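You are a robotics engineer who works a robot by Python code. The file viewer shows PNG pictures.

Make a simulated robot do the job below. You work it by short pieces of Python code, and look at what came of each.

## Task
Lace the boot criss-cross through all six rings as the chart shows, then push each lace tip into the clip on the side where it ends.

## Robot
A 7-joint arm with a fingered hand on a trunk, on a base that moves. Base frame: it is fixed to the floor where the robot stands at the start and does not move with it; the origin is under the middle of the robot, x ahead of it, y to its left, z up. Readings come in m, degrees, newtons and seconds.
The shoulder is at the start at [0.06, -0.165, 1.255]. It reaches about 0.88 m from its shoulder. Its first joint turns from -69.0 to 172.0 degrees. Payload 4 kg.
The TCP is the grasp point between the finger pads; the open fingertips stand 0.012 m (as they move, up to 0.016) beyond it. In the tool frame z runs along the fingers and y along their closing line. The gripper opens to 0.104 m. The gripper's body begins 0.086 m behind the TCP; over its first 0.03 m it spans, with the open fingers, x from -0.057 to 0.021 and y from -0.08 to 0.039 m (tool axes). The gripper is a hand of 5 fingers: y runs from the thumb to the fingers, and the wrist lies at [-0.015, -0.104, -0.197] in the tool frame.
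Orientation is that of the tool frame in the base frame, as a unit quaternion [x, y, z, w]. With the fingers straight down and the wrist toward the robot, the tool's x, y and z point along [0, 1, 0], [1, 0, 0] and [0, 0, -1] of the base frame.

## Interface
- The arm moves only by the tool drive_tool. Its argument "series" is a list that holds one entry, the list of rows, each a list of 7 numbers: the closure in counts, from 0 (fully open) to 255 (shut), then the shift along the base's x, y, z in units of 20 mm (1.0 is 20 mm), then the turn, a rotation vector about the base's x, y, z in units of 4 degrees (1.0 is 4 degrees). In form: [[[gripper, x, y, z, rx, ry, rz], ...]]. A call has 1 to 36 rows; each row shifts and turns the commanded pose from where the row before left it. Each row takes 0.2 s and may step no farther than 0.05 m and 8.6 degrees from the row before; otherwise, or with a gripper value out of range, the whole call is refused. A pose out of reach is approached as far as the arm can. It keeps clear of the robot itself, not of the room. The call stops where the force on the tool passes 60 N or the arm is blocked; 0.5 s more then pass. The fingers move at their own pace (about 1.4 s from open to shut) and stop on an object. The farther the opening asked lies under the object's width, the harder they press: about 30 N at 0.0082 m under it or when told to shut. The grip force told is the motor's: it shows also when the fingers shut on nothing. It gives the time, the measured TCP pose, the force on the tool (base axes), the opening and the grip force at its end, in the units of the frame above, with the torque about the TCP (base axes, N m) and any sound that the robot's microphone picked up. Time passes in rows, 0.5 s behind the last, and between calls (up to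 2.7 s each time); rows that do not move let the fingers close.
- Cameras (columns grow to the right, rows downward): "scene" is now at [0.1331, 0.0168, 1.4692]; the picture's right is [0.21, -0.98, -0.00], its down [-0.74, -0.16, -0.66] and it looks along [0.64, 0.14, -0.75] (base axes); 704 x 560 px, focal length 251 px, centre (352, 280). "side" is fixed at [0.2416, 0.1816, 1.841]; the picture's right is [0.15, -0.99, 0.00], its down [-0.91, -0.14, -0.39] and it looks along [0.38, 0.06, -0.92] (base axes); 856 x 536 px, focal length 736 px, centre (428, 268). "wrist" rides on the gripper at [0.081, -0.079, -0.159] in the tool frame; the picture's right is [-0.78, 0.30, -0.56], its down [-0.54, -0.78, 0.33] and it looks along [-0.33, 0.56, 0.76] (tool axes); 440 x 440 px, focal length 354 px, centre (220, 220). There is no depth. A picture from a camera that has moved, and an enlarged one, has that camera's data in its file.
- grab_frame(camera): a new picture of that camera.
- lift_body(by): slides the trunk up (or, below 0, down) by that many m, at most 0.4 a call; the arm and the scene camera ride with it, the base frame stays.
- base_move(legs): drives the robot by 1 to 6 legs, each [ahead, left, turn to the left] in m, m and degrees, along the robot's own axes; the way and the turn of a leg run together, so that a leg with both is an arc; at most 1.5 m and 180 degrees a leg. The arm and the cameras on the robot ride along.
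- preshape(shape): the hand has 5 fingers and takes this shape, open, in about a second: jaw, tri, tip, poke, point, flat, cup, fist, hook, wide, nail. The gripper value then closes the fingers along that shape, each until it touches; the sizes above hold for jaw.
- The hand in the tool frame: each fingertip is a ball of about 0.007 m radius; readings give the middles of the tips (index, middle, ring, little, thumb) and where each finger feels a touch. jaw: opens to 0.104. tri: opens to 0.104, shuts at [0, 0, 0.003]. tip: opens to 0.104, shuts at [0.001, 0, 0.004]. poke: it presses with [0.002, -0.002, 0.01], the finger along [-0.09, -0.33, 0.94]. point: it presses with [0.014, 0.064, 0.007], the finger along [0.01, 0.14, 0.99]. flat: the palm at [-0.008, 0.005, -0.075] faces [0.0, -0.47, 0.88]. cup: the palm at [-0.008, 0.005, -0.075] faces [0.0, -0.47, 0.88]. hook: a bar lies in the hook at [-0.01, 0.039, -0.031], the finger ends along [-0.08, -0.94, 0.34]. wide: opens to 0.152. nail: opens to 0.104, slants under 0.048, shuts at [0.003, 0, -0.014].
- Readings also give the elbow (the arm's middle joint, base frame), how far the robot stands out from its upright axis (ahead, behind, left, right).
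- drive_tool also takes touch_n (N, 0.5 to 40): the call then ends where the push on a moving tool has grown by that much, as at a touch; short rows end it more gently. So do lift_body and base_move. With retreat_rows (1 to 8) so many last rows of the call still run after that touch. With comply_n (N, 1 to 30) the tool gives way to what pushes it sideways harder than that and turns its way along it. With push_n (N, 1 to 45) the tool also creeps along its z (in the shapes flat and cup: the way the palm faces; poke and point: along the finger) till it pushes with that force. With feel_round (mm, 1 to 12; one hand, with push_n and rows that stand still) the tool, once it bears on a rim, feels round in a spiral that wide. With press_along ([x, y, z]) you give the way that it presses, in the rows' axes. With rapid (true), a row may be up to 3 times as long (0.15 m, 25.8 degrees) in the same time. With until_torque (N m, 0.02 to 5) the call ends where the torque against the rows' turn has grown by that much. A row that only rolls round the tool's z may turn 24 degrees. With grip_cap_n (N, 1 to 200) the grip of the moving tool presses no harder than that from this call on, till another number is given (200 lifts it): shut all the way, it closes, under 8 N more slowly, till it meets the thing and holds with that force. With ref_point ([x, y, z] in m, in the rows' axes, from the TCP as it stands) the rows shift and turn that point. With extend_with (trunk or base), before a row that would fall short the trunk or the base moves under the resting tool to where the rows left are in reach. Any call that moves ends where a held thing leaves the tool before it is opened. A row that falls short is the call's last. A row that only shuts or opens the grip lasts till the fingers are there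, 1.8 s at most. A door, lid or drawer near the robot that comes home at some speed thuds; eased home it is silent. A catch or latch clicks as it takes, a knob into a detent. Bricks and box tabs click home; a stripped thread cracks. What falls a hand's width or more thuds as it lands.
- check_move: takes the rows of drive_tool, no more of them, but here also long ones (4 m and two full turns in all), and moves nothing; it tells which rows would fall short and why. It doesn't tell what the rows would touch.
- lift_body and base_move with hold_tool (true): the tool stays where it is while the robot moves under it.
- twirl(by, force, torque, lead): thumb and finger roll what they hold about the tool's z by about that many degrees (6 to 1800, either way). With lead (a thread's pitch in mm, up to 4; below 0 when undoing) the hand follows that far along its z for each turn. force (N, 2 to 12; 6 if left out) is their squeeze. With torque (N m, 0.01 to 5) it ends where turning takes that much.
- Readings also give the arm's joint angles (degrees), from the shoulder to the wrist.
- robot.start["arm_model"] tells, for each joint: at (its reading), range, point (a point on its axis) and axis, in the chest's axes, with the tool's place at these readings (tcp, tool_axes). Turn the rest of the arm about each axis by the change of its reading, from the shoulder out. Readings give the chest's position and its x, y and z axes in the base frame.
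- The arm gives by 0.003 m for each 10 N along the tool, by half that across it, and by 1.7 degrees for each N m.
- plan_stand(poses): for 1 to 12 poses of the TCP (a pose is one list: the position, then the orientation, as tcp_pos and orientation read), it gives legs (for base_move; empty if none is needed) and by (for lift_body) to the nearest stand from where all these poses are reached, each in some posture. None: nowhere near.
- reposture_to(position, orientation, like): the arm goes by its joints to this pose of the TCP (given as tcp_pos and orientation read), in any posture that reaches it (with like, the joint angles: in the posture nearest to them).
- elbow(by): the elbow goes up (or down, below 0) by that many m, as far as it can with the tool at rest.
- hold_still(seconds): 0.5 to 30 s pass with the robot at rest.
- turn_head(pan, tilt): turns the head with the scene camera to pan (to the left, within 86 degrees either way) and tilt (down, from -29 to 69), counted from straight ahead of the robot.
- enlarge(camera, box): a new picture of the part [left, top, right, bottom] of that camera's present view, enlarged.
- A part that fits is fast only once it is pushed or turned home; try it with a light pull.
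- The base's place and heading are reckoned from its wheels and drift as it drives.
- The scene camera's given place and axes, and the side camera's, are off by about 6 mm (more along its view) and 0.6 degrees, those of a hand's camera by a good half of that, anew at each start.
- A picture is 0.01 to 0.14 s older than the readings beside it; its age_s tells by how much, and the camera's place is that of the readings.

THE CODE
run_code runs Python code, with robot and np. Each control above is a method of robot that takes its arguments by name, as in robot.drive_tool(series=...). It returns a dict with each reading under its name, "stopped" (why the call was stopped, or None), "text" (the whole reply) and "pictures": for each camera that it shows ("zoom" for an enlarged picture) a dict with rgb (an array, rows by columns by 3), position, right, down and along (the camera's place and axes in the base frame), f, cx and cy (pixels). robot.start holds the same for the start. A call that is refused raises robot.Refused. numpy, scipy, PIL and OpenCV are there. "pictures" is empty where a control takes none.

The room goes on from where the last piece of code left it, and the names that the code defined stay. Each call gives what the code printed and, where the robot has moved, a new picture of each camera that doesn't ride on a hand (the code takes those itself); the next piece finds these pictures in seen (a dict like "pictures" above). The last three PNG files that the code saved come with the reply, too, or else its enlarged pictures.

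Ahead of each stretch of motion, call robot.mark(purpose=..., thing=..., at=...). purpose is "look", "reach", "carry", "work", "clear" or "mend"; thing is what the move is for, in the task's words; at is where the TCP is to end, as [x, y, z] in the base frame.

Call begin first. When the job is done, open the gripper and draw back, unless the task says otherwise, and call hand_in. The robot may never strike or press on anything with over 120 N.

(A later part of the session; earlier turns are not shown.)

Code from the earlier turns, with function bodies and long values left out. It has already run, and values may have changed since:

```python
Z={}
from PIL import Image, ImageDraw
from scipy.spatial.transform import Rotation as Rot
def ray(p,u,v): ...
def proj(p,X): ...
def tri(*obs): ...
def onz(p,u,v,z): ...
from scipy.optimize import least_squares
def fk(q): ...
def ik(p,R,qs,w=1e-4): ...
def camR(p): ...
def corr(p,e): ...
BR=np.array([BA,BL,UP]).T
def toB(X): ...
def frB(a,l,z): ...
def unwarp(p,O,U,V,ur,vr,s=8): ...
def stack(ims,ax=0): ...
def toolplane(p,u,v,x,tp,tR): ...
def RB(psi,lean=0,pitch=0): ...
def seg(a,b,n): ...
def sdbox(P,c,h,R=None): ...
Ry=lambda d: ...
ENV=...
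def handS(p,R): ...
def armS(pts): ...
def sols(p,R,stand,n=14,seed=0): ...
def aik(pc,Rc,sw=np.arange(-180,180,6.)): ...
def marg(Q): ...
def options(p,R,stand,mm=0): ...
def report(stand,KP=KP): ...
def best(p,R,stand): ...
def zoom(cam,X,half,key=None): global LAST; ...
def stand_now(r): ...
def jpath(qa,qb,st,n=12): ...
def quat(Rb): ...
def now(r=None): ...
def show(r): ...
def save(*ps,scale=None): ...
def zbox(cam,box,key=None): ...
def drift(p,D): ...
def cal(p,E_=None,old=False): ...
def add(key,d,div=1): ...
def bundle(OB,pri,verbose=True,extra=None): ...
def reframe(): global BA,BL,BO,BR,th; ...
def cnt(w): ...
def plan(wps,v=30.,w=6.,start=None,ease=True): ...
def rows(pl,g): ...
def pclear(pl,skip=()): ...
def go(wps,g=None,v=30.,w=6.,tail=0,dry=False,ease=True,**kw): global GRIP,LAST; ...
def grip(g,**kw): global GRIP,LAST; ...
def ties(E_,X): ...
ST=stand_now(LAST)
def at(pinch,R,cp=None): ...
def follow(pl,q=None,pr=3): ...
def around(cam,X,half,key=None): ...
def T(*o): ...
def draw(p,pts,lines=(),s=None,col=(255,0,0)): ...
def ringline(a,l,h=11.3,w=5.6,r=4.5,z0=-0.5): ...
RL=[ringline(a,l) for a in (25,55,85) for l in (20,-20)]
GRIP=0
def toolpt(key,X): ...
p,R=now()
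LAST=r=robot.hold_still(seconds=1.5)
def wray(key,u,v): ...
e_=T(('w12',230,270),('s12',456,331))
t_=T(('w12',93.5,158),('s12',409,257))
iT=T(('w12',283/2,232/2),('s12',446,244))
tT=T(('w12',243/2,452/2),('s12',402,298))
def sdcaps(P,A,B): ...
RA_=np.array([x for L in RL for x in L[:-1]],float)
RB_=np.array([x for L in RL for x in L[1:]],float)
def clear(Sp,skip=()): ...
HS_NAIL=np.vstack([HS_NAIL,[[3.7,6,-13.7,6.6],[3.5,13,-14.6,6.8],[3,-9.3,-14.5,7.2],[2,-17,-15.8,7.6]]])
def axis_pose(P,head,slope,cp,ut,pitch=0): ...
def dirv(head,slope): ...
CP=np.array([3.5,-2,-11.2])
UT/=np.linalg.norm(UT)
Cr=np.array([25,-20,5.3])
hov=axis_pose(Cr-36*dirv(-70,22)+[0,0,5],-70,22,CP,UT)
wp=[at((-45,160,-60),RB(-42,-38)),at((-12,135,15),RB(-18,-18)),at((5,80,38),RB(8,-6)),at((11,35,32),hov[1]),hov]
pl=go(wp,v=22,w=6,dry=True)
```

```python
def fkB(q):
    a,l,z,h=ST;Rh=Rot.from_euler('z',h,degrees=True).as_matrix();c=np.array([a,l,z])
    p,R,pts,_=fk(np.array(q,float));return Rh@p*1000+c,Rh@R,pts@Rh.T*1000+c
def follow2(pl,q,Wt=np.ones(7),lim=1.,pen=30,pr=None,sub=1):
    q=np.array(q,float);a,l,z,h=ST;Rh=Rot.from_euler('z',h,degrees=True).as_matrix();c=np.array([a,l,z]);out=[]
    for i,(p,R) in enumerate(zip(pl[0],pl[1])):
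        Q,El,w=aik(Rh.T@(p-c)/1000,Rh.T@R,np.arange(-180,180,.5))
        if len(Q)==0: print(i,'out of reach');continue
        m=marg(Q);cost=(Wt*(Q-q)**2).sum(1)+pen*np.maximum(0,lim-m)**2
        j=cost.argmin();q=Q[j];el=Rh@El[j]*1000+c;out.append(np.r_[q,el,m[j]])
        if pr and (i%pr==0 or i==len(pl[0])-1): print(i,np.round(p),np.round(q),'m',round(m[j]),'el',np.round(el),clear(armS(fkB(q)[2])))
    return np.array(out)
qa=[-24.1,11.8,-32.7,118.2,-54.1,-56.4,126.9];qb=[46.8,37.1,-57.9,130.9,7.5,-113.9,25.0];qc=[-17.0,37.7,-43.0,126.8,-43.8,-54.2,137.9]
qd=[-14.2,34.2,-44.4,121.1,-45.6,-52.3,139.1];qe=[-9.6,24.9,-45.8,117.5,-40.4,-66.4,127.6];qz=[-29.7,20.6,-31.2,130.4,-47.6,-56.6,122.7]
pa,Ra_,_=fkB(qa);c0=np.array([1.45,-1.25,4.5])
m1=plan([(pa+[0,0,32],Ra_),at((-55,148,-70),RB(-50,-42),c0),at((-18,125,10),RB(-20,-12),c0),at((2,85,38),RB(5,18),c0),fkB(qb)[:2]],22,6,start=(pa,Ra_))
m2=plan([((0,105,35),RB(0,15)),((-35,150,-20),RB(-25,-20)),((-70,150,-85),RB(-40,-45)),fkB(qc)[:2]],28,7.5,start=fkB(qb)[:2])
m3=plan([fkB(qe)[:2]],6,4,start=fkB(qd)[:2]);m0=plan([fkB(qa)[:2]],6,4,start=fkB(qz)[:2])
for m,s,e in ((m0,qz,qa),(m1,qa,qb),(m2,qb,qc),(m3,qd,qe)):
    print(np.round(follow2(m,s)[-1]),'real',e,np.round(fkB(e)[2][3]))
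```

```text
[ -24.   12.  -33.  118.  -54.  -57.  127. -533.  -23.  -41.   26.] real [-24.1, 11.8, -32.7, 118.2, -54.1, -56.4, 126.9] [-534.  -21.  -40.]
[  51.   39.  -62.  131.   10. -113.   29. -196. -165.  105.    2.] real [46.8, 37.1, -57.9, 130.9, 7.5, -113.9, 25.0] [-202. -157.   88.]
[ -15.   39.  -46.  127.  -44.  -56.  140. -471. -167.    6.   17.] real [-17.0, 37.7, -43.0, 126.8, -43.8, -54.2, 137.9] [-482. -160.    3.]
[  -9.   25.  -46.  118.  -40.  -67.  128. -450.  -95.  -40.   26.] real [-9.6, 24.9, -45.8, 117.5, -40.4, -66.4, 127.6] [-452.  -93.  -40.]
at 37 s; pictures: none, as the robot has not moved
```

```python
p,R=now();Q,El,m,D=options(p,R,ST);qn=np.array(LAST['joint angles'])
k=np.where((Q[:,5]<0)&(Q[:,1]<100)&(El[:,2]<60))[0]
for i in k:
    o=follow2(pl,Q[i]);print(np.round(El[i]),'-> min l',round(o[:,8].min()),'final',np.round(o[-1]),'min margin',round(o[:,10].min()))
```

```text
[-251. -161.   48.] -> min l -282 final [  76.   72.  -86.  120.   66.  -50.   37. -297. -282.  244.   24.] min margin 9
[-275. -162.   33.] -> min l -281 final [  68.   72.  -77.  120.   65.  -52.   36. -300. -281.  229.   24.] min margin 9
[-301. -160.   18.] -> min l -280 final [  61.   71.  -69.  120.   65.  -54.   35. -302. -280.  218.   24.] min margin 9
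[-326. -155.    5.] -> min l -278 final [  54.   70.  -61.  120.   64.  -56.   33. -304. -278.  203.   24.] min margin 9
[-351. -147.   -8.] -> min l -274 final [  45.   68.  -50.  120.   63.  -60.   31. -306. -274.  182.   24.] min margin 9
[-376. -136.  -19.] -> min l -271 final [  41.   67.  -45.  120.   63.  -62.   30. -308. -271.  171.   24.] min margin 9
[-400. -123.  -28.] -> min l -263 final [  35.   63.  -37.  120.   61.  -66.   28. -310. -263.  148.   24.] min margin 9
[-424. -107.  -36.] -> min l -253 final [  30.   60.  -30.  120.   60.  -70.   25. -311. -253.  126.   24.] min margin 9
[-446.  -89.  -42.] -> min l -241 final [  26.   56.  -23.  120.   58.  -74.   23. -312. -241.  103.   24.] min margin 9
[-467.  -69.  -47.] -> min l -225 final [  23.   51.  -18.  120.   56.  -79.   20. -312. -225.   79.   24.] min margin 9
[-486.  -47.  -50.] -> min l -206 final [  21.   46.  -13.  120.   54.  -83.   17. -311. -206.   57.   24.] min margin 9
[-503.  -23.  -50.] -> min l -186 final [  20.   41.   -9.  120.   52.  -87.   13. -310. -186.   36.   24.] min margin 9
[-518.    2.  -50.] -> min l -167 final [  19.   37.   -6.  120.   49.  -91.   11. -307. -167.   21.   24.] min margin 9
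[-531.   28.  -47.] -> min l -148 final [  19.   33.   -3.  120.   47.  -94.    8. -304. -148.    8.   21.] min margin 9
[-542.   54.  -42.] -> min l -129 final [  19.   29.   -0.  120.   45.  -97.    5. -301. -129.   -3.   18.] min margin 9
[-550.   82.  -36.] -> min l -103 final [  19.   24.    3.  120.   41. -101.    1. -296. -103.  -15.   14.] min margin 9
[-556.  109.  -28.] -> min l -79 final [  19.   19.    6.  120.   38. -104.   -3. -291.  -79.  -24.   11.] min margin 7
[-559.  137.  -19.] -> min l -61 final [  19.   16.    8.  120.   36. -106.   -6. -287.  -61.  -28.    9.] min margin 6
[-559.  164.   -8.] -> min l -33 final [  20.   11.   11.  120.   31. -109.  -11. -280.  -33.  -33.    6.] min margin 3
at 37 s; pictures: none, as the robot has not moved
```

```python
wp=[at((-45,160,-60),RB(-42,-38)),at((-12,135,15),RB(-18,-18)),at((4,85,38),RB(6,-7))]
r=go(wp,v=24,w=6.5)
def elbow(by):
    global LAST
    LAST=robot.elbow(by=by);show(LAST);return LAST
if r['stopped'] is None and 'touch' in r:
    r=elbow(-0.06)
    wp=[at((11,35,32),hov[1]),hov]
    pl=plan(wp,14,5);o=follow2(pl,LAST['joint angles']);print(np.round(o[-1]))
    if o[:,8].min()>-195: r=go(wp,v=14,w=5,tail=1)
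save(around('side',(25,0,10),71,'s13'),zbox('wrist',[170,210,330,370],'w13'))
```

```text
rows 14 hand clearance ((14.6, 'toe'), 7, 14)
t 40.3 stop None tcpB [ 7.7 83.2 25.7] F [0.1, -0.4, 0.1] w 0.0 gf 2.6 q [32.9, 43.9, -32.5, 129.1, 39.6, -90.0, 47.5] elbow [-264. -192.   72.] tips [0.0037, 0.0059, -0.0136] [0.003, -0.0092, -0.0144] chestz 1.2545
    touch: [[0.0034, 0.0006, -0.0107], -, -, -, [0.0044, -0.0028, -0.012]]
    joints allow a turn about the tool's z of: [110.0, -220.0]
err [ 1.52  0.06 -0.8 ] [-0.   -0.   -0.13]
t 41.2 stop None tcpB [ 6.3 84.7 25.2] F [0.9, -0.3, 0.0] w 0.0 gf 3.1 q [25.0, 31.7, -20.2, 129.1, 33.0, -98.3, 35.9] elbow [-270. -135.   14.] tips [0.0037, 0.0053, -0.0132] [0.003, -0.0092, -0.0144] chestz 1.2546
    touch: [[0.003, 0.0002, -0.011], -, -, -, [0.0042, -0.0028, -0.0111]]
[  20.   41.   -9.  120.   52.  -87.   13. -310. -186.   36.   24.]
rows 8 hand clearance ((8.5, 'rings'), 6, 7)
t 43.2 stop None tcpB [15.8  8.9 13.3] F [-0.1, -0.2, -0.2] w 0.0 gf 3.8 q [19.6, 42.1, -9.4, 121.3, 51.6, -86.8, 14.2] elbow [-311. -190.   41.] tips [0.0037, 0.0053, -0.0132] [0.003, -0.0092, -0.0144] chestz 1.2548
    touch: [[0.0026, 0.0004, -0.0115], -, -, -, [0.003, -0.0034, -0.011]]
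    joints allow a turn about the tool's z of: [130.0, -200.0]
err [-0.4  -0.99  1.  ] [-0.28 -0.17  0.  ]
at 43 s; pictures: scene, side, v0.png, v1.png
```

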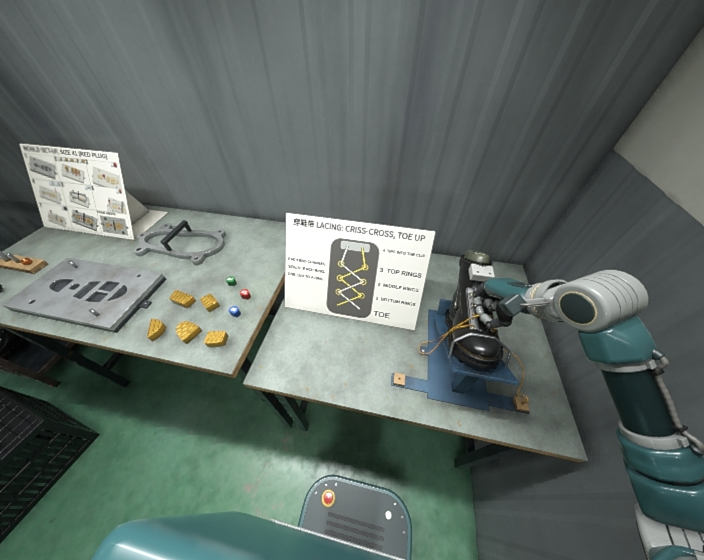

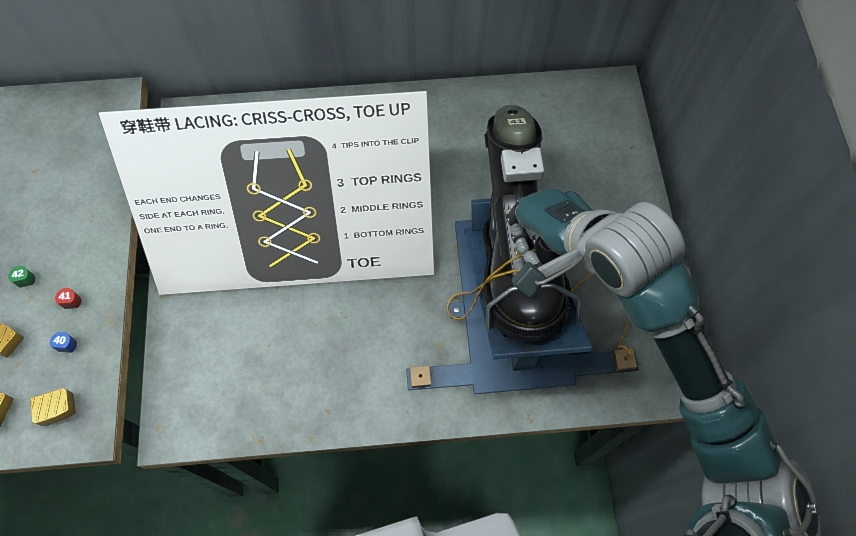

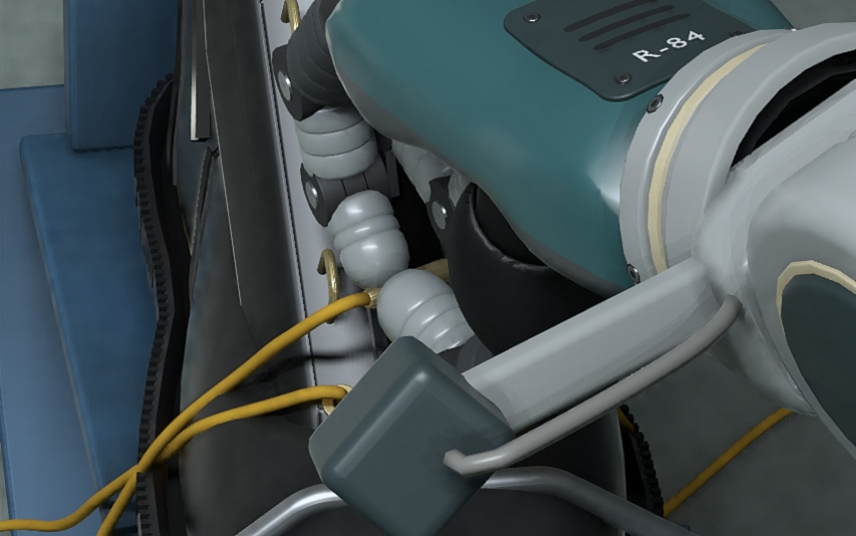

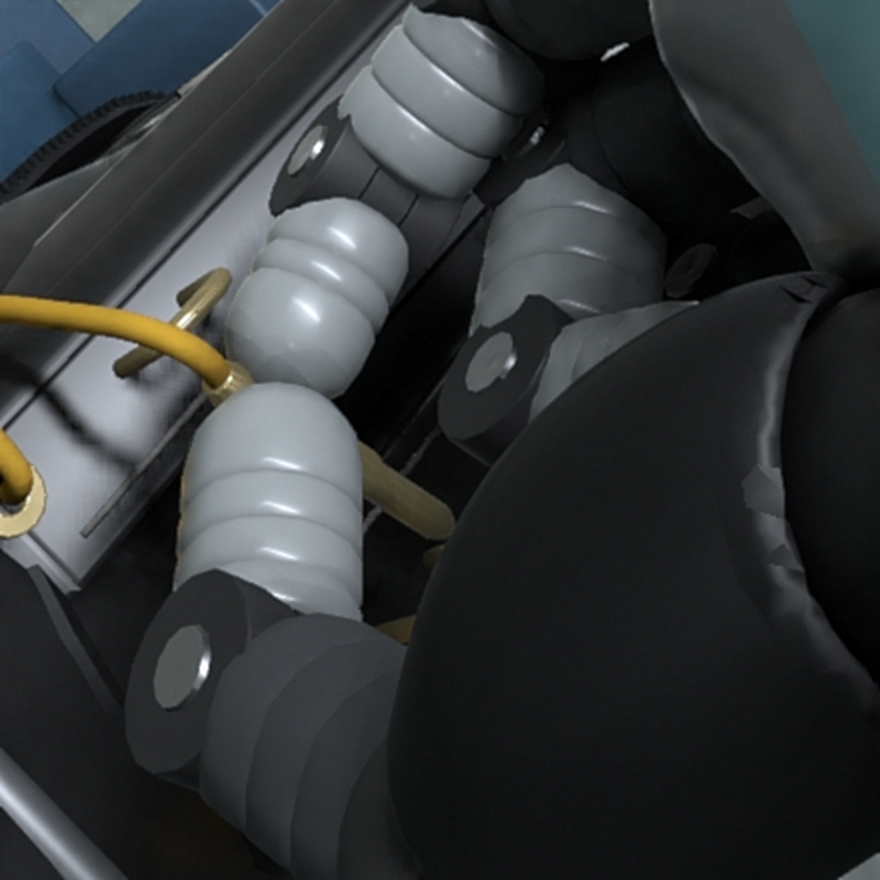

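```python
def aglet_line(key,tip_t,top_t):
    tp,tR=Z[key]['tool'];return [toB(tp+tR@np.array(x)/1000) for x in (top_t,tip_t)]
around('scene',(25,0,10),40,'c13');zbox('wrist',[110,170,370,430],'w13b')
AG=aglet_line('w13',(-21.7,-1.7,-4.2),(8.2,-2,-12.6));print(AG)
FL=[[(-3,l,-.7),(97,l,-.7)] for l in (8.4,25.2,-8.4,-25.2)]
save(*[draw(Z[k],[(0,20,0),(0,-20,0)]+AG,RL+[AG]+FL) for k in ('w13','c13','w13b')])
```

```text
[array([11.6484, 14.6987, 26.6644]), array([ 21.4685, -12.4064,  15.1087])]
at 43 s; pictures: v0.png, v1.png, v2.png
```

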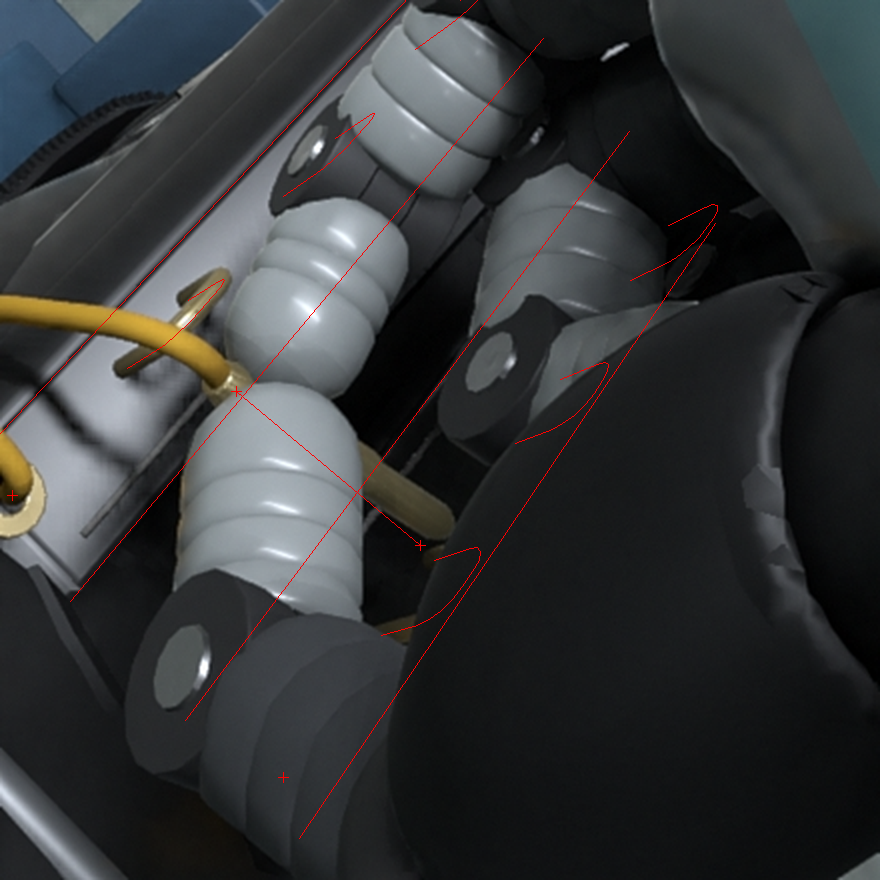

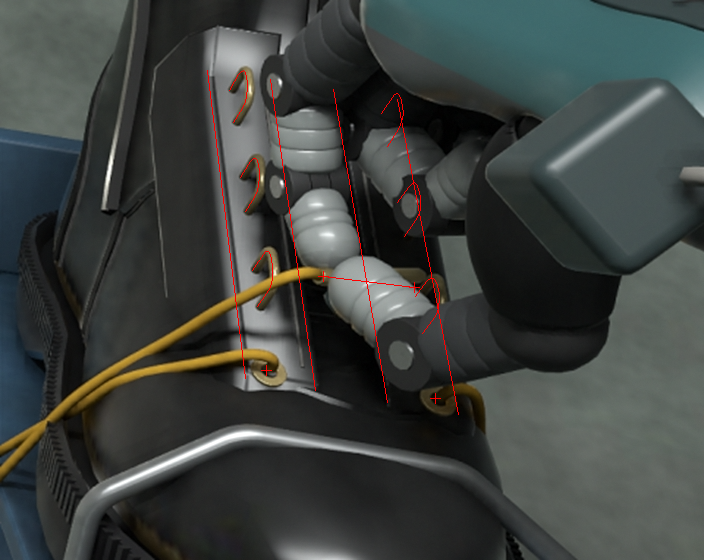

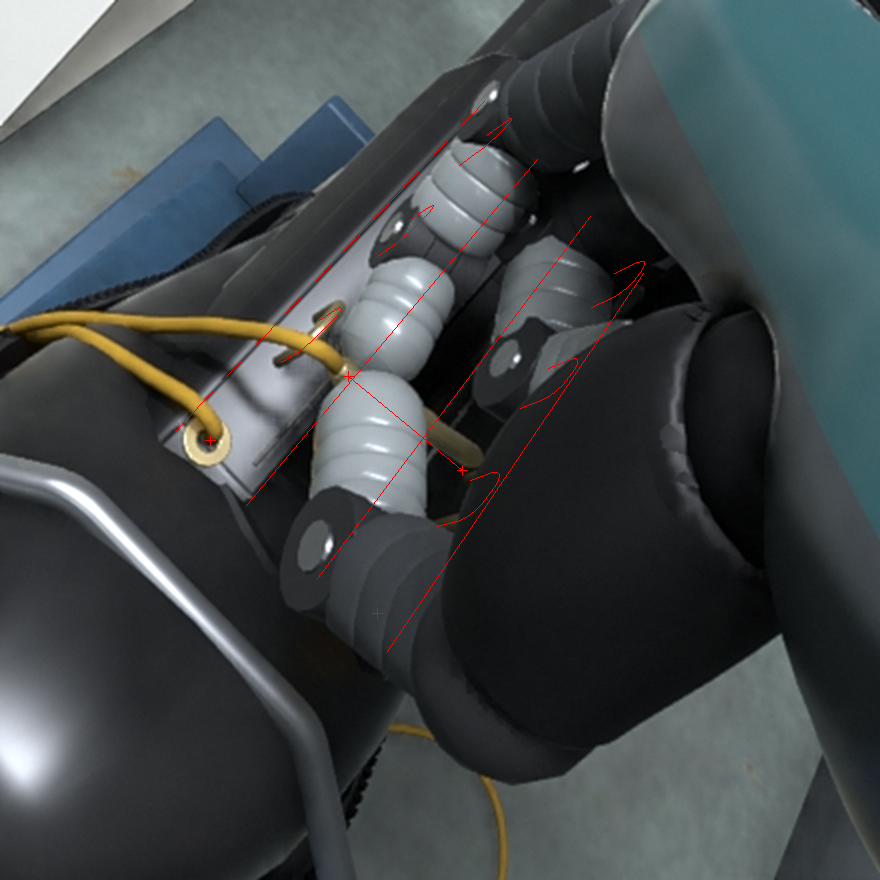

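```python
def crop(p,box,s=4,gain=1.0,gam=1.0):
    a=p['rgb'][box[1]:box[3],box[0]:box[2]].astype(float)/255
    im=Image.fromarray((np.clip(gain*a**gam,0,1)*255).astype(np.uint8)).resize(((box[2]-box[0])*s,(box[3]-box[1])*s),Image.BICUBIC)
    d=ImageDraw.Draw(im)
    for u in range((box[0]//20+1)*20,box[2],20): d.line([(u-box[0])*s,0,(u-box[0])*s,8],fill=(0,255,255));d.text(((u-box[0])*s+2,8),str(u),fill=(0,255,255))
    for v in range((box[1]//20+1)*20,box[3],20): d.line([0,(v-box[1])*s,8,(v-box[1])*s],fill=(0,255,255));d.text((10,(v-box[1])*s-4),str(v),fill=(0,255,255))
    return im
save(crop(Z['c13'],(290,220,470,340),5,1.3,.7),crop(Z['s13'],(320,220,500,340),5,1.3,.7))
print(T(('w13',220,262),('c13',428,278)),T(('w13',114,191),('c13',320,274),('s13',372,297)))
```

```text
(array([16.5, -9.2, 27.4]), [0.001, 0.001]) (array([11.7, 15.7, 27.1]), [0.0003, 0.0002, 0.0003])
at 43 s; pictures: v0.png, v1.png
```

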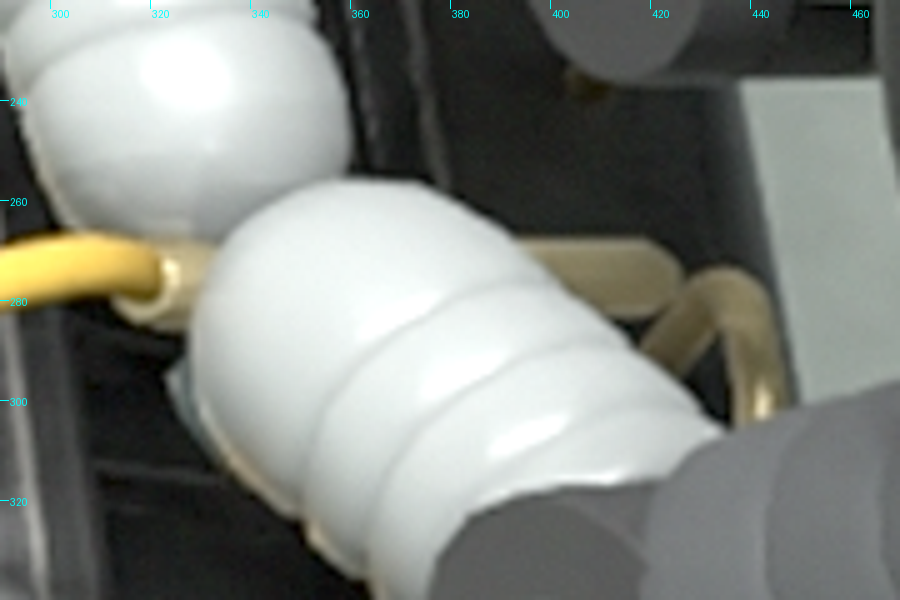

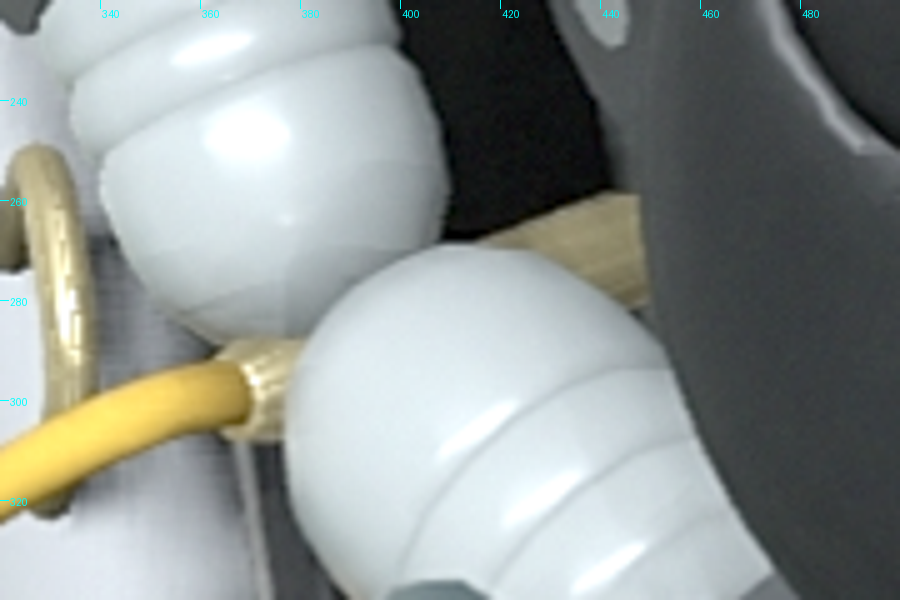

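```python
def sc_(key): return 2 if Z[key]['rgb'].shape[0]==440 else 1
def reg(key,obs,sig=1.2,share=()):
    "shift the camera so that known boot points fall on their pixels (shown px); stores Z[key]['dl'] in boot mm"
    p=dict(Z[key]);p.pop('dl',None);c=cal(p);s=sc_(key)
    X=np.array([frB(*o[0]) for o in obs]);uv=np.array([o[1] for o in obs],float)/s
    f=lambda d:np.r_[((proj(c,X-BR@d/1000)-uv)/1.0).ravel(),d/sig]
    so=least_squares(f,np.zeros(3))
    for k in (key,)+tuple(share): Z[k]['dl']=so.x
    print(key,'shift',np.round(so.x,2),'res',np.round(so.fun[:-3]*s,1))
_cal=cal
def cal(p,E_=None,old=False):
    q=_cal(p,E_,old)
    if 'dl' in p: q=dict(q);q['position']=q['position']+BR@p['dl']/1000
    return q
def TT(*o): return T(*[(k,u/sc_(k),v/sc_(k)) for k,u,v in o])
def truepose(key):
    tp,tR=Z[key]['tool'];return toB(tp)+Z[key].get('dl',0),BR.T@tR
def intool(key,X):
    p,R=truepose(key);return R.T@(np.array(X)-p)
reg('w13',[((19.4,20,-.5),(122,369)),((30.6,20,-.5),(185,298)),((30.6,-20,-.5),(431,557)),((0,20,0),(8,500))],share=('w13b',))
e_=TT(('w13',439,524),('c13',418,275));t_=TT(('w13',228,382),('c13',321,276),('s13',371,298))
print(e_,t_,intool('w13',e_[0]),intool('w13',t_[0]))
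for u,v in ((439,524),(228,382)):
    tp,tR=truepose('w13');o,d=ray(cal(Z['w13']),u/2,v/2);o=tR.T@(toB(o)-tp);d=tR.T@BR.T@d
    print([np.round(o+d*(y-o[1])/d[1],1).tolist() for y in (-3,-2,-1,0)])
print(TT(('w13',364,470),('s13',445,270)))
```

```text
w13 shift [ 0.42 -0.37 -0.16] res [ 0.9 -0.8 -0.5  2.4 -0.2  3.2 -0.1 -4.2]
(array([ 22.7, -11.8,  18.9]), [0.0001, 0.0001]) (array([11.7, 15.5, 26.9]), [0.0002, 0.0002, 0.0]) [-20.6322  -0.62    -8.058 ] [  9.4587  -1.9573 -12.8579]
[[-17.2, -3.0, -13.1], [-18.5, -2.0, -11.1], [-19.9, -1.0, -9.1], [-21.3, 0.0, -7.0]]
[[10.7, -3.0, -15.3], [9.7, -2.0, -13.3], [8.7, -1.0, -11.3], [7.7, 0.0, -9.3]]
(array([18.5, -1.2, 22.6]), [0.0001, 0.0001])
at 43 s; pictures: none, as the robot has not moved
```

```python
TIPt=intool('w13',e_[0]);TOPt=intool('w13',t_[0]);UT=(TIPt-TOPt)/np.linalg.norm(TIPt-TOPt);DL=Z['w13']['dl']
def tip_pose(X,head,slope,pitch=0):
    p,R=axis_pose(X,head,slope,TIPt,UT,pitch);return p-DL,R
Cr=np.array([25,-20,5.0])
wp=[tip_pose(Cr-5.5*dirv(-70,20)+[0,0,1.5],-69,19),tip_pose(Cr+0*dirv(-70,20),-71,19)]
robot.mark(purpose="work",thing="left lace tip through the right bottom ring",at=[float(x) for x in frB(25,-11,-6)])
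r=go(wp,v=5,w=3,tail=1)
zbox('wrist',[170,210,330,370],'w14');around('scene',(25,0,10),30,'c14');around('side',(25,0,10),71,'s14')
def ag(key): 
    p,R=truepose(key);return [p+R@TOPt,p+R@TIPt]
save(*[draw(Z[k],[(0,20,0),(0,-20,0)]+ag('w14'),RL) for k in ('w14','c14','s14')])
```

```text
rows 6 hand clearance ((3.4, 'rings'), 3, 5)
t 44.5 stop None tcpB [18.4  1.2 -0. ] F [0.0, -0.8, -0.2] w 0.0 gf 3.8 q [17.2, 41.8, -7.2, 118.9, 53.1, -84.9, 15.0] elbow [-319. -188.   33.] tips [0.0037, 0.0053, -0.0132] [0.003, -0.0092, -0.0144] chestz 1.2548
    touch: [[0.0029, 0.0002, -0.0108], -, -, -, [0.0028, -0.0035, -0.0106]]
    joints allow a turn about the tool's z of: [140.0, -190.0]
err [-0.46 -0.1  -0.81] [ 0.06  0.16 -0.11]
at 45 s; pictures: scene, side, v0.png, v1.png, v2.png
```

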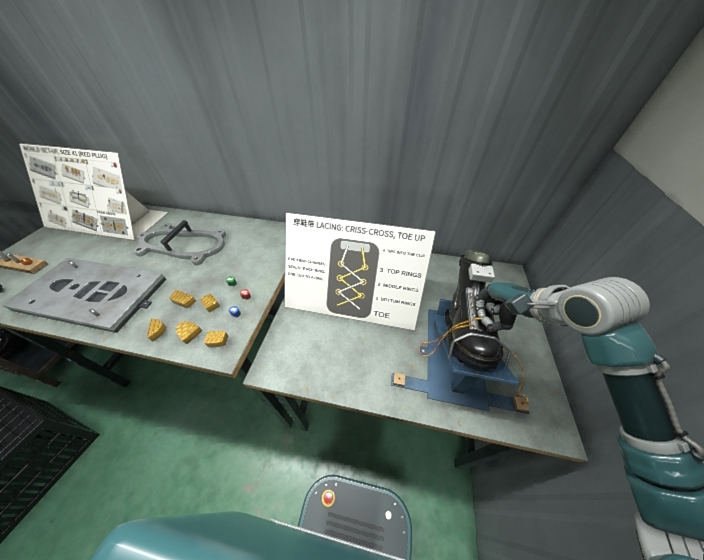

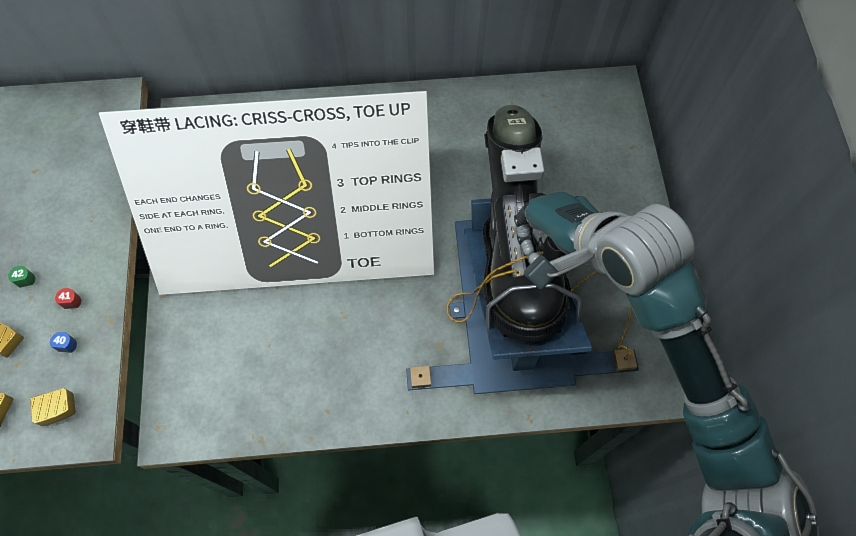

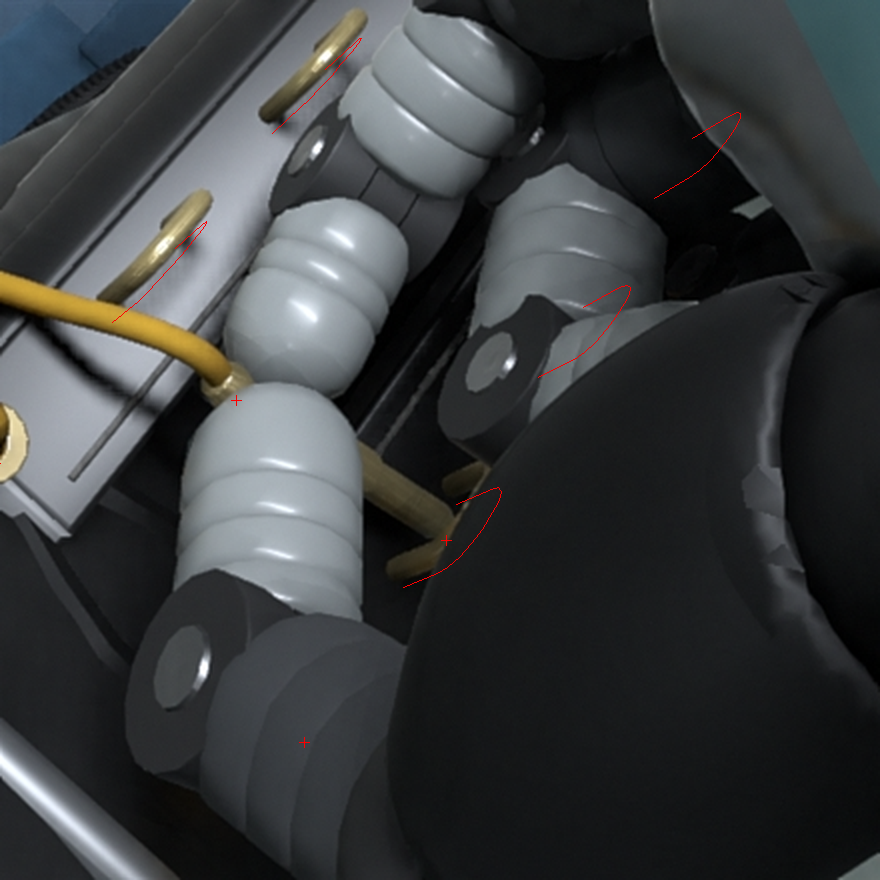

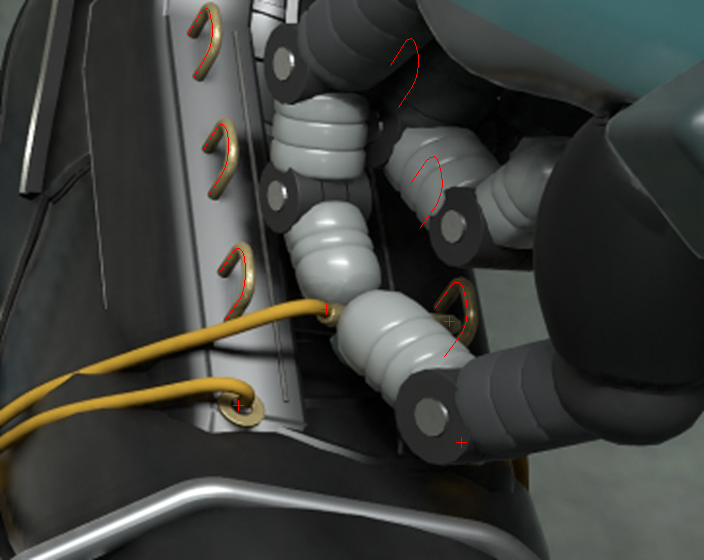

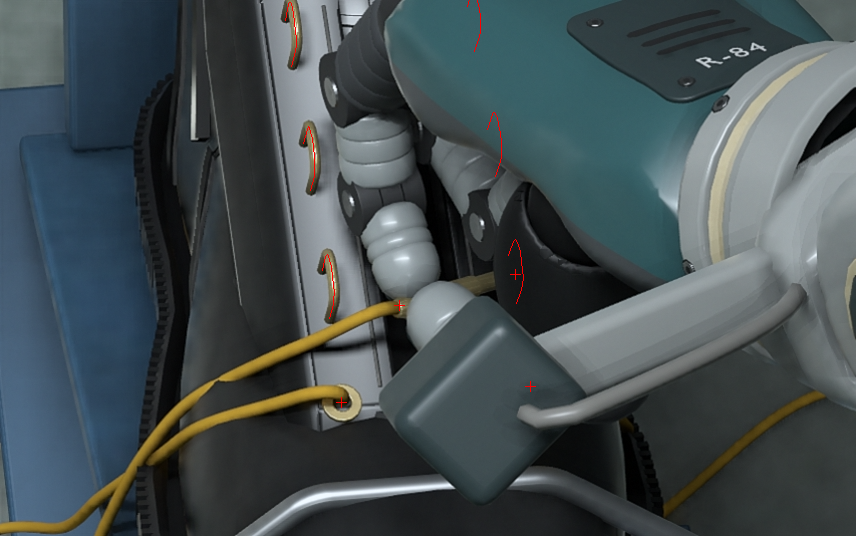

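```python
ks=[k for k in Z if Z[k]['cam']=='wrist' and 'tool' in Z[k]]
HP=np.array([Z[k]['tool'][1].T@(Z[k]['position']-Z[k]['tool'][0])*1000 for k in ks]);HR=Rot.from_matrix([Z[k]['tool'][1].T@camR(Z[k]) for k in ks])
HRm=HR.mean()
for k,a,b in zip(ks,HP,(HR*HRm.inv()).as_rotvec(degrees=True)): print(k,np.round(a,2),np.round(b,2))
HPm=np.median(HP,0);HRm=HRm.as_matrix();print(HPm,HRm.T)
print(robot.grab_frame(camera='wrist')['text'])
```

```text
w1_blk [  80.43  -79.97 -159.33] [-0.1   0.14  0.  ]
w1_mid [  80.43  -79.97 -159.33] [-0.1   0.14  0.  ]
w2 [  80.93  -78.32 -158.62] [-0.07 -0.03 -0.02]
w3 [  81.33  -80.59 -158.45] [-0.08  0.02  0.06]
w4 [  80.57  -79.73 -158.9 ] [-0.11 -0.16  0.03]
w5 [  80.43  -77.55 -157.78] [ 0.01  0.09 -0.08]
w6 [  80.43  -77.55 -157.78] [ 0.01  0.09 -0.08]
w7 [  81.77  -78.6  -158.27] [-0.05 -0.04  0.04]
w8 [  81.57  -79.49 -158.37] [-0.   -0.    0.07]
w9 [  82.19  -80.17 -159.43] [ 0.11 -0.03 -0.06]
w10 [  82.12  -80.17 -159.36] [ 0.11 -0.02 -0.06]
w11 [  80.67  -78.91 -157.42] [ 0.05 -0.07  0.01]
w12 [  80.58  -78.77 -157.36] [ 0.06 -0.07  0.02]
w13 [  80.73  -77.72 -157.32] [ 0.09 -0.04  0.07]
w13b [  80.73  -77.72 -157.32] [ 0.09 -0.04  0.07]
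w14 [  82.34  -77.68 -158.11] [-0.03  0.01 -0.08]
[  80.7303  -78.8428 -158.3231] [[-0.7759  0.296  -0.5572]
 [-0.5347 -0.7771  0.3318]
 [-0.3348  0.5554  0.7612]]
taken
at 45 s; pictures: none, as the robot has not moved
```

```python
HPm=np.array([81,-79,-158.6])
CMD=list(now())
def setw(z,pose):
    p,R=pose;Rw=BR@R;pw=frB(*p);z['tool']=(pw,Rw);z['position']=pw+Rw@HPm/1000;z['right'],z['down'],z['along']=(Rw@HRm).T
def zbox(cam,box,key=None):
    z=robot.enlarge(camera=cam,box=box)['pictures']['zoom'];z['cam']=cam;z['tool']=(frB(*CMD[0]),BR@CMD[1])
    if cam=='wrist': setw(z,CMD)
    if cam=='scene' and SCN is not None:
        for k in ('position','right','down','along'): z[k]=SCN[k]
    if key: Z[key]=z
    return z
SCN=None
ks=[k for k in Z if Z[k]['cam']=='scene' and k[1].isdigit()]
for k in ks: print(k,np.round(toB(Z[k]['position']),1),Z[k]['along'])
setw(Z['w14'],CMD)
reg('w14',[((30.6,20,-.5),(168,222)),((49.4,20,-.5),(267,115)),((60.6,20,-.5),(320,50)),((30.6,-20,-.5),(450,485)),((19.4,-20,-.5),(395,571))])
print(ag('w14'))
save(draw(Z['w14'],[(0,20,0),(0,-20,0)]+ag('w14'),RL))
```

```text
c2_ring [-336.2  219.9  486.9] [ 0.5918  0.2854 -0.7539]
c2_L [-336.2  219.9  486.9] [ 0.5918  0.2854 -0.7539]
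c2_R [-336.2  219.9  486.9] [ 0.5918  0.2854 -0.7539]
c3 [-339.5  217.6  486.8] [ 0.5932  0.2871 -0.7521]
c4 [-339.3  217.7  486.8] [ 0.5931  0.287  -0.7523]
c5 [-336.5  216.6  486.7] [ 0.5915  0.2872 -0.7534]
c6 [-336.5  216.6  486.7] [ 0.5915  0.2872 -0.7534]
c7 [-339.   216.5  487.3] [ 0.5928  0.2876 -0.7523]
c8 [-338.9  216.7  486.9] [ 0.5928  0.2875 -0.7523]
c9 [-338.7  217.2  486.8] [ 0.5927  0.2872 -0.7525]
c11 [-338.6  217.2  487.4] [ 0.5927  0.2872 -0.7525]
c13 [-336.9  215.7  487.1] [ 0.5916  0.2878 -0.7531]
c14 [-336.9  215.5  487.1] [ 0.5917  0.2878 -0.7531]
w14 shift [ 0.5  -0.15 -1.49] res [-0.1  5.8 -1.4 -1.9 -0.8  0.1  0.3 -0.   1.7 -3.8]
[array([15.2911,  7.3832, 12.8027]), array([ 24.6012, -19.8911,   2.8164])]
at 45 s; pictures: v0.png
```

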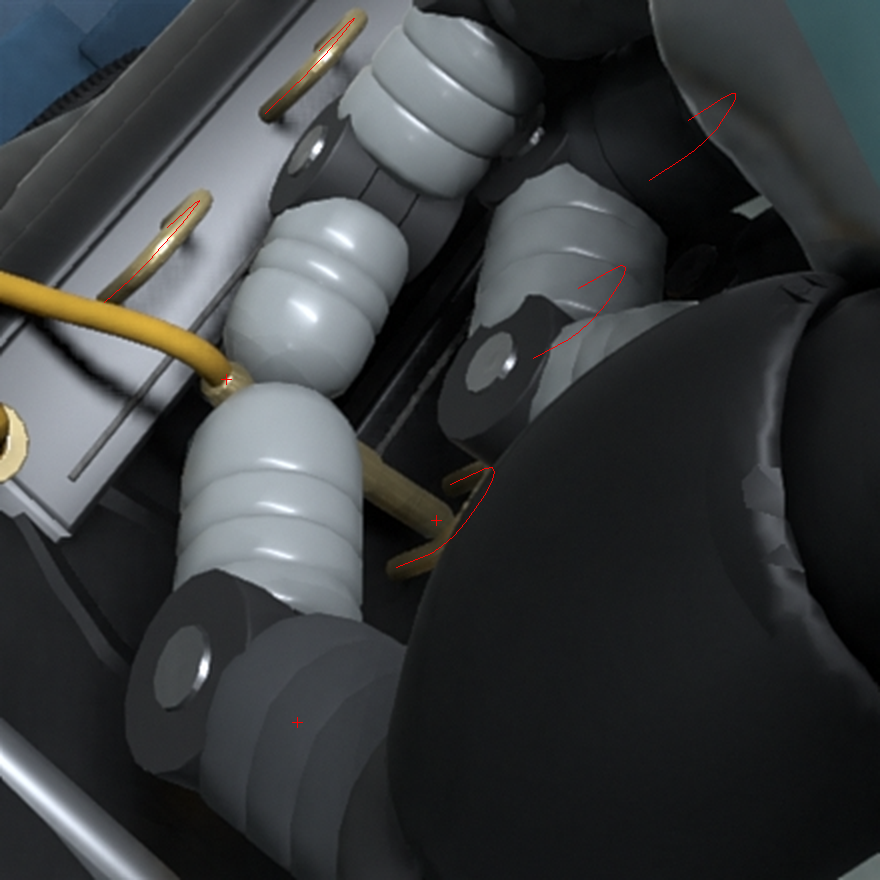

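```python
CMD[0]=CMD[0]+np.array([0.3,0,-0.6]);DL=np.zeros(3)
def go(wps,g=None,v=30.,w=6.,tail=0,dry=False,ease=True,lmin=-205,**kw):
    global LAST,GRIP,CMD
    pl=plan(wps,v,w,start=tuple(CMD),ease=ease);g=GRIP if g is None else g
    rw=rows(pl,g);rw+=[[rw[-1][0],0,0,0,0,0,0]]*tail
    o=follow2(pl,LAST['joint angles'],pr=3 if dry else None)
    ac=min(clear(armS(fkB(x[:7])[2]),('wall',)) for x in o[::2])
    print('rows',len(rw),'hand clearance',pclear(pl),'elbow l min',round(o[:,8].min()),'joint margin',round(o[:,10].min()),'arm',ac)
    if dry:
        print(robot.check_move(series=[rw[:36]])['text'].split('fingertips')[0]);return pl
    assert o[:,8].min()>lmin and len(o)==len(pl[0]),'elbow/reach'
    for i in range(0,len(rw),36):
        LAST=robot.drive_tool(series=[rw[i:i+36]],**kw)
        if LAST['stopped']: break
    GRIP=rw[-1][0];show(LAST)
    p,R=now();print('read-cmd',np.round(p-pl[0][-1],2),np.round(Rot.from_matrix(R@pl[1][-1].T).as_rotvec(degrees=True),2))
    if LAST['stopped'] or 'push_n' in kw or np.linalg.norm(p-pl[0][-1])>4: CMD=[p,R];print('CMD reset to reading')
    else: CMD=[pl[0][-1].copy(),pl[1][-1].copy()]
    return LAST
Cr=np.array([25,-20,4.9])
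wp=[tip_pose(Cr+d*dirv(h,s),h,s) for d,h,s in [(5,-74,13),(10,-79,7),(15.3,-85,3)]]
for x in wp: print(clear(handS(*x)),np.round(x[0]+x[1]@[3.5,-1.7,-11.9],1))
r=go(wp,v=3.5,w=3,tail=1,touch_n=4)
zbox('wrist',[170,210,330,370],'w15');around('scene',(25,-10,10),30,'c15');around('side',(25,0,10),71,'s15')
save(*[draw(Z[k],[(0,20,0),(0,-20,0)]+ag('w15'),RL) for k in ('w15','c15','s15')])
```

```text
(5.1, 'bar') [19.8 -1.8  9.3]
(2.9, 'flapR') [22.3 -5.9  6.7]
(0.8, 'rings') [ 24.2 -10.9   5.4]
rows 10 hand clearance ((0.8, 'rings'), 8, 9) elbow l min -190 joint margin 21 arm (101.7, 'toe')
t 46.7 stop None tcpB [ 26.4 -13.7  -4.5] F [-0.3, -0.2, 1.0] w 0.0 gf 3.8 q [21.0, 40.3, -17.9, 124.4, 27.8, -93.7, 27.4] elbow [-299. -177.   32.] tips [0.0037, 0.0053, -0.0132] [0.003, -0.0092, -0.0144] chestz 1.2548
    touch: [[0.0027, 0.0001, -0.0107], -, -, -, [0.0027, -0.0026, -0.011]]
    joints allow a turn about the tool's z of: [40.0, -220.0]
read-cmd [0.36 1.87 1.55] [-0.15 -0.04  0.16]
at 47 s; pictures: scene, side, v0.png, v1.png, v2.png
```

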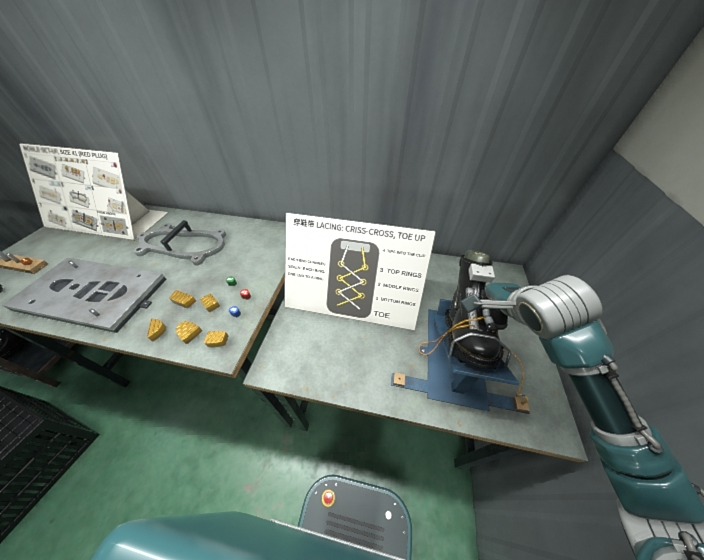

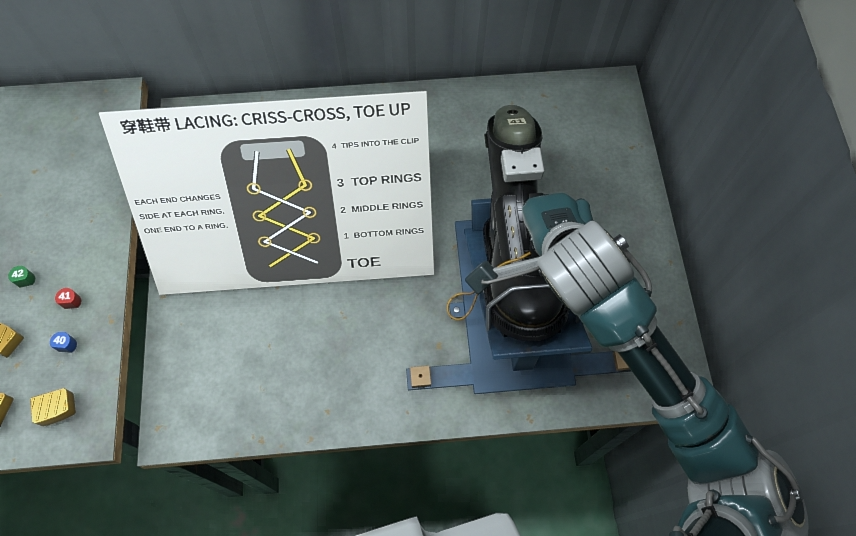

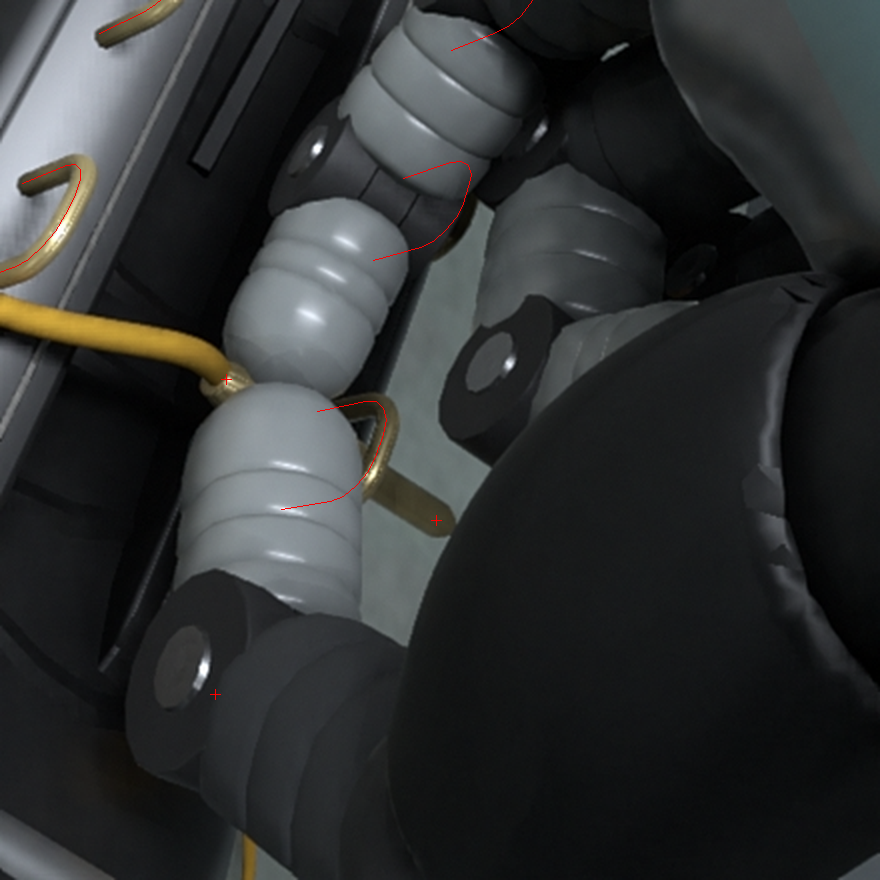

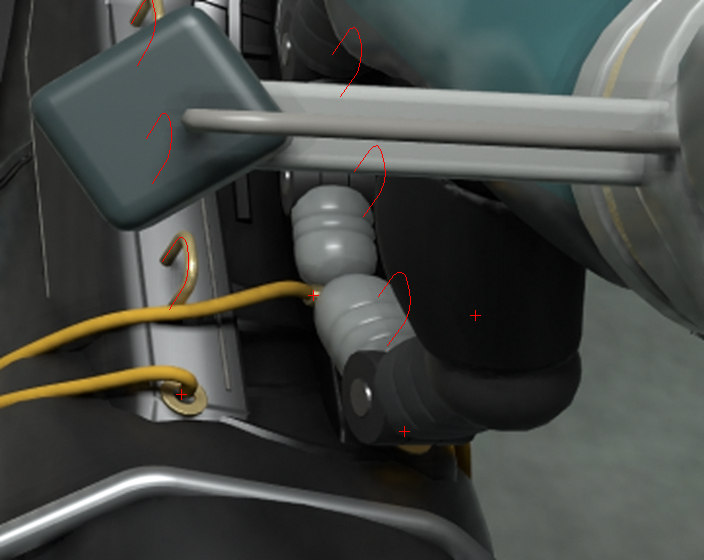

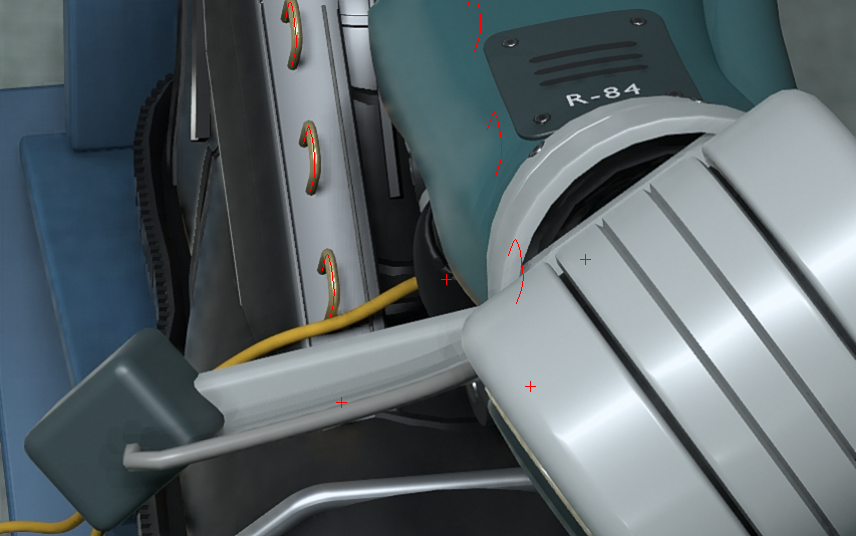

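```python
r=grip(cnt(11))
zbox('wrist',[170,210,330,370],'w16');around('scene',(25,-10,10),30,'c16')
save(Z['w16'],Z['c16'])
```

```text
t 48.2 stop None tcpB [ 26.6 -13.8  -4.4] F [0.3, 0.7, 0.8] w 0.0112 gf 0.1 q [21.0, 40.4, -17.9, 124.4, 27.8, -93.7, 27.3] elbow [-300. -176.   31.] tips [0.004, 0.0135, -0.0129] [0.0027, -0.0144, -0.0143] chestz 1.2548
    mean force: [-0.33, 0.17, -0.09]
    joints allow a turn about the tool's z of: [40.0, -220.0]
at 48 s; pictures: scene, side, v0.png, v1.png
```

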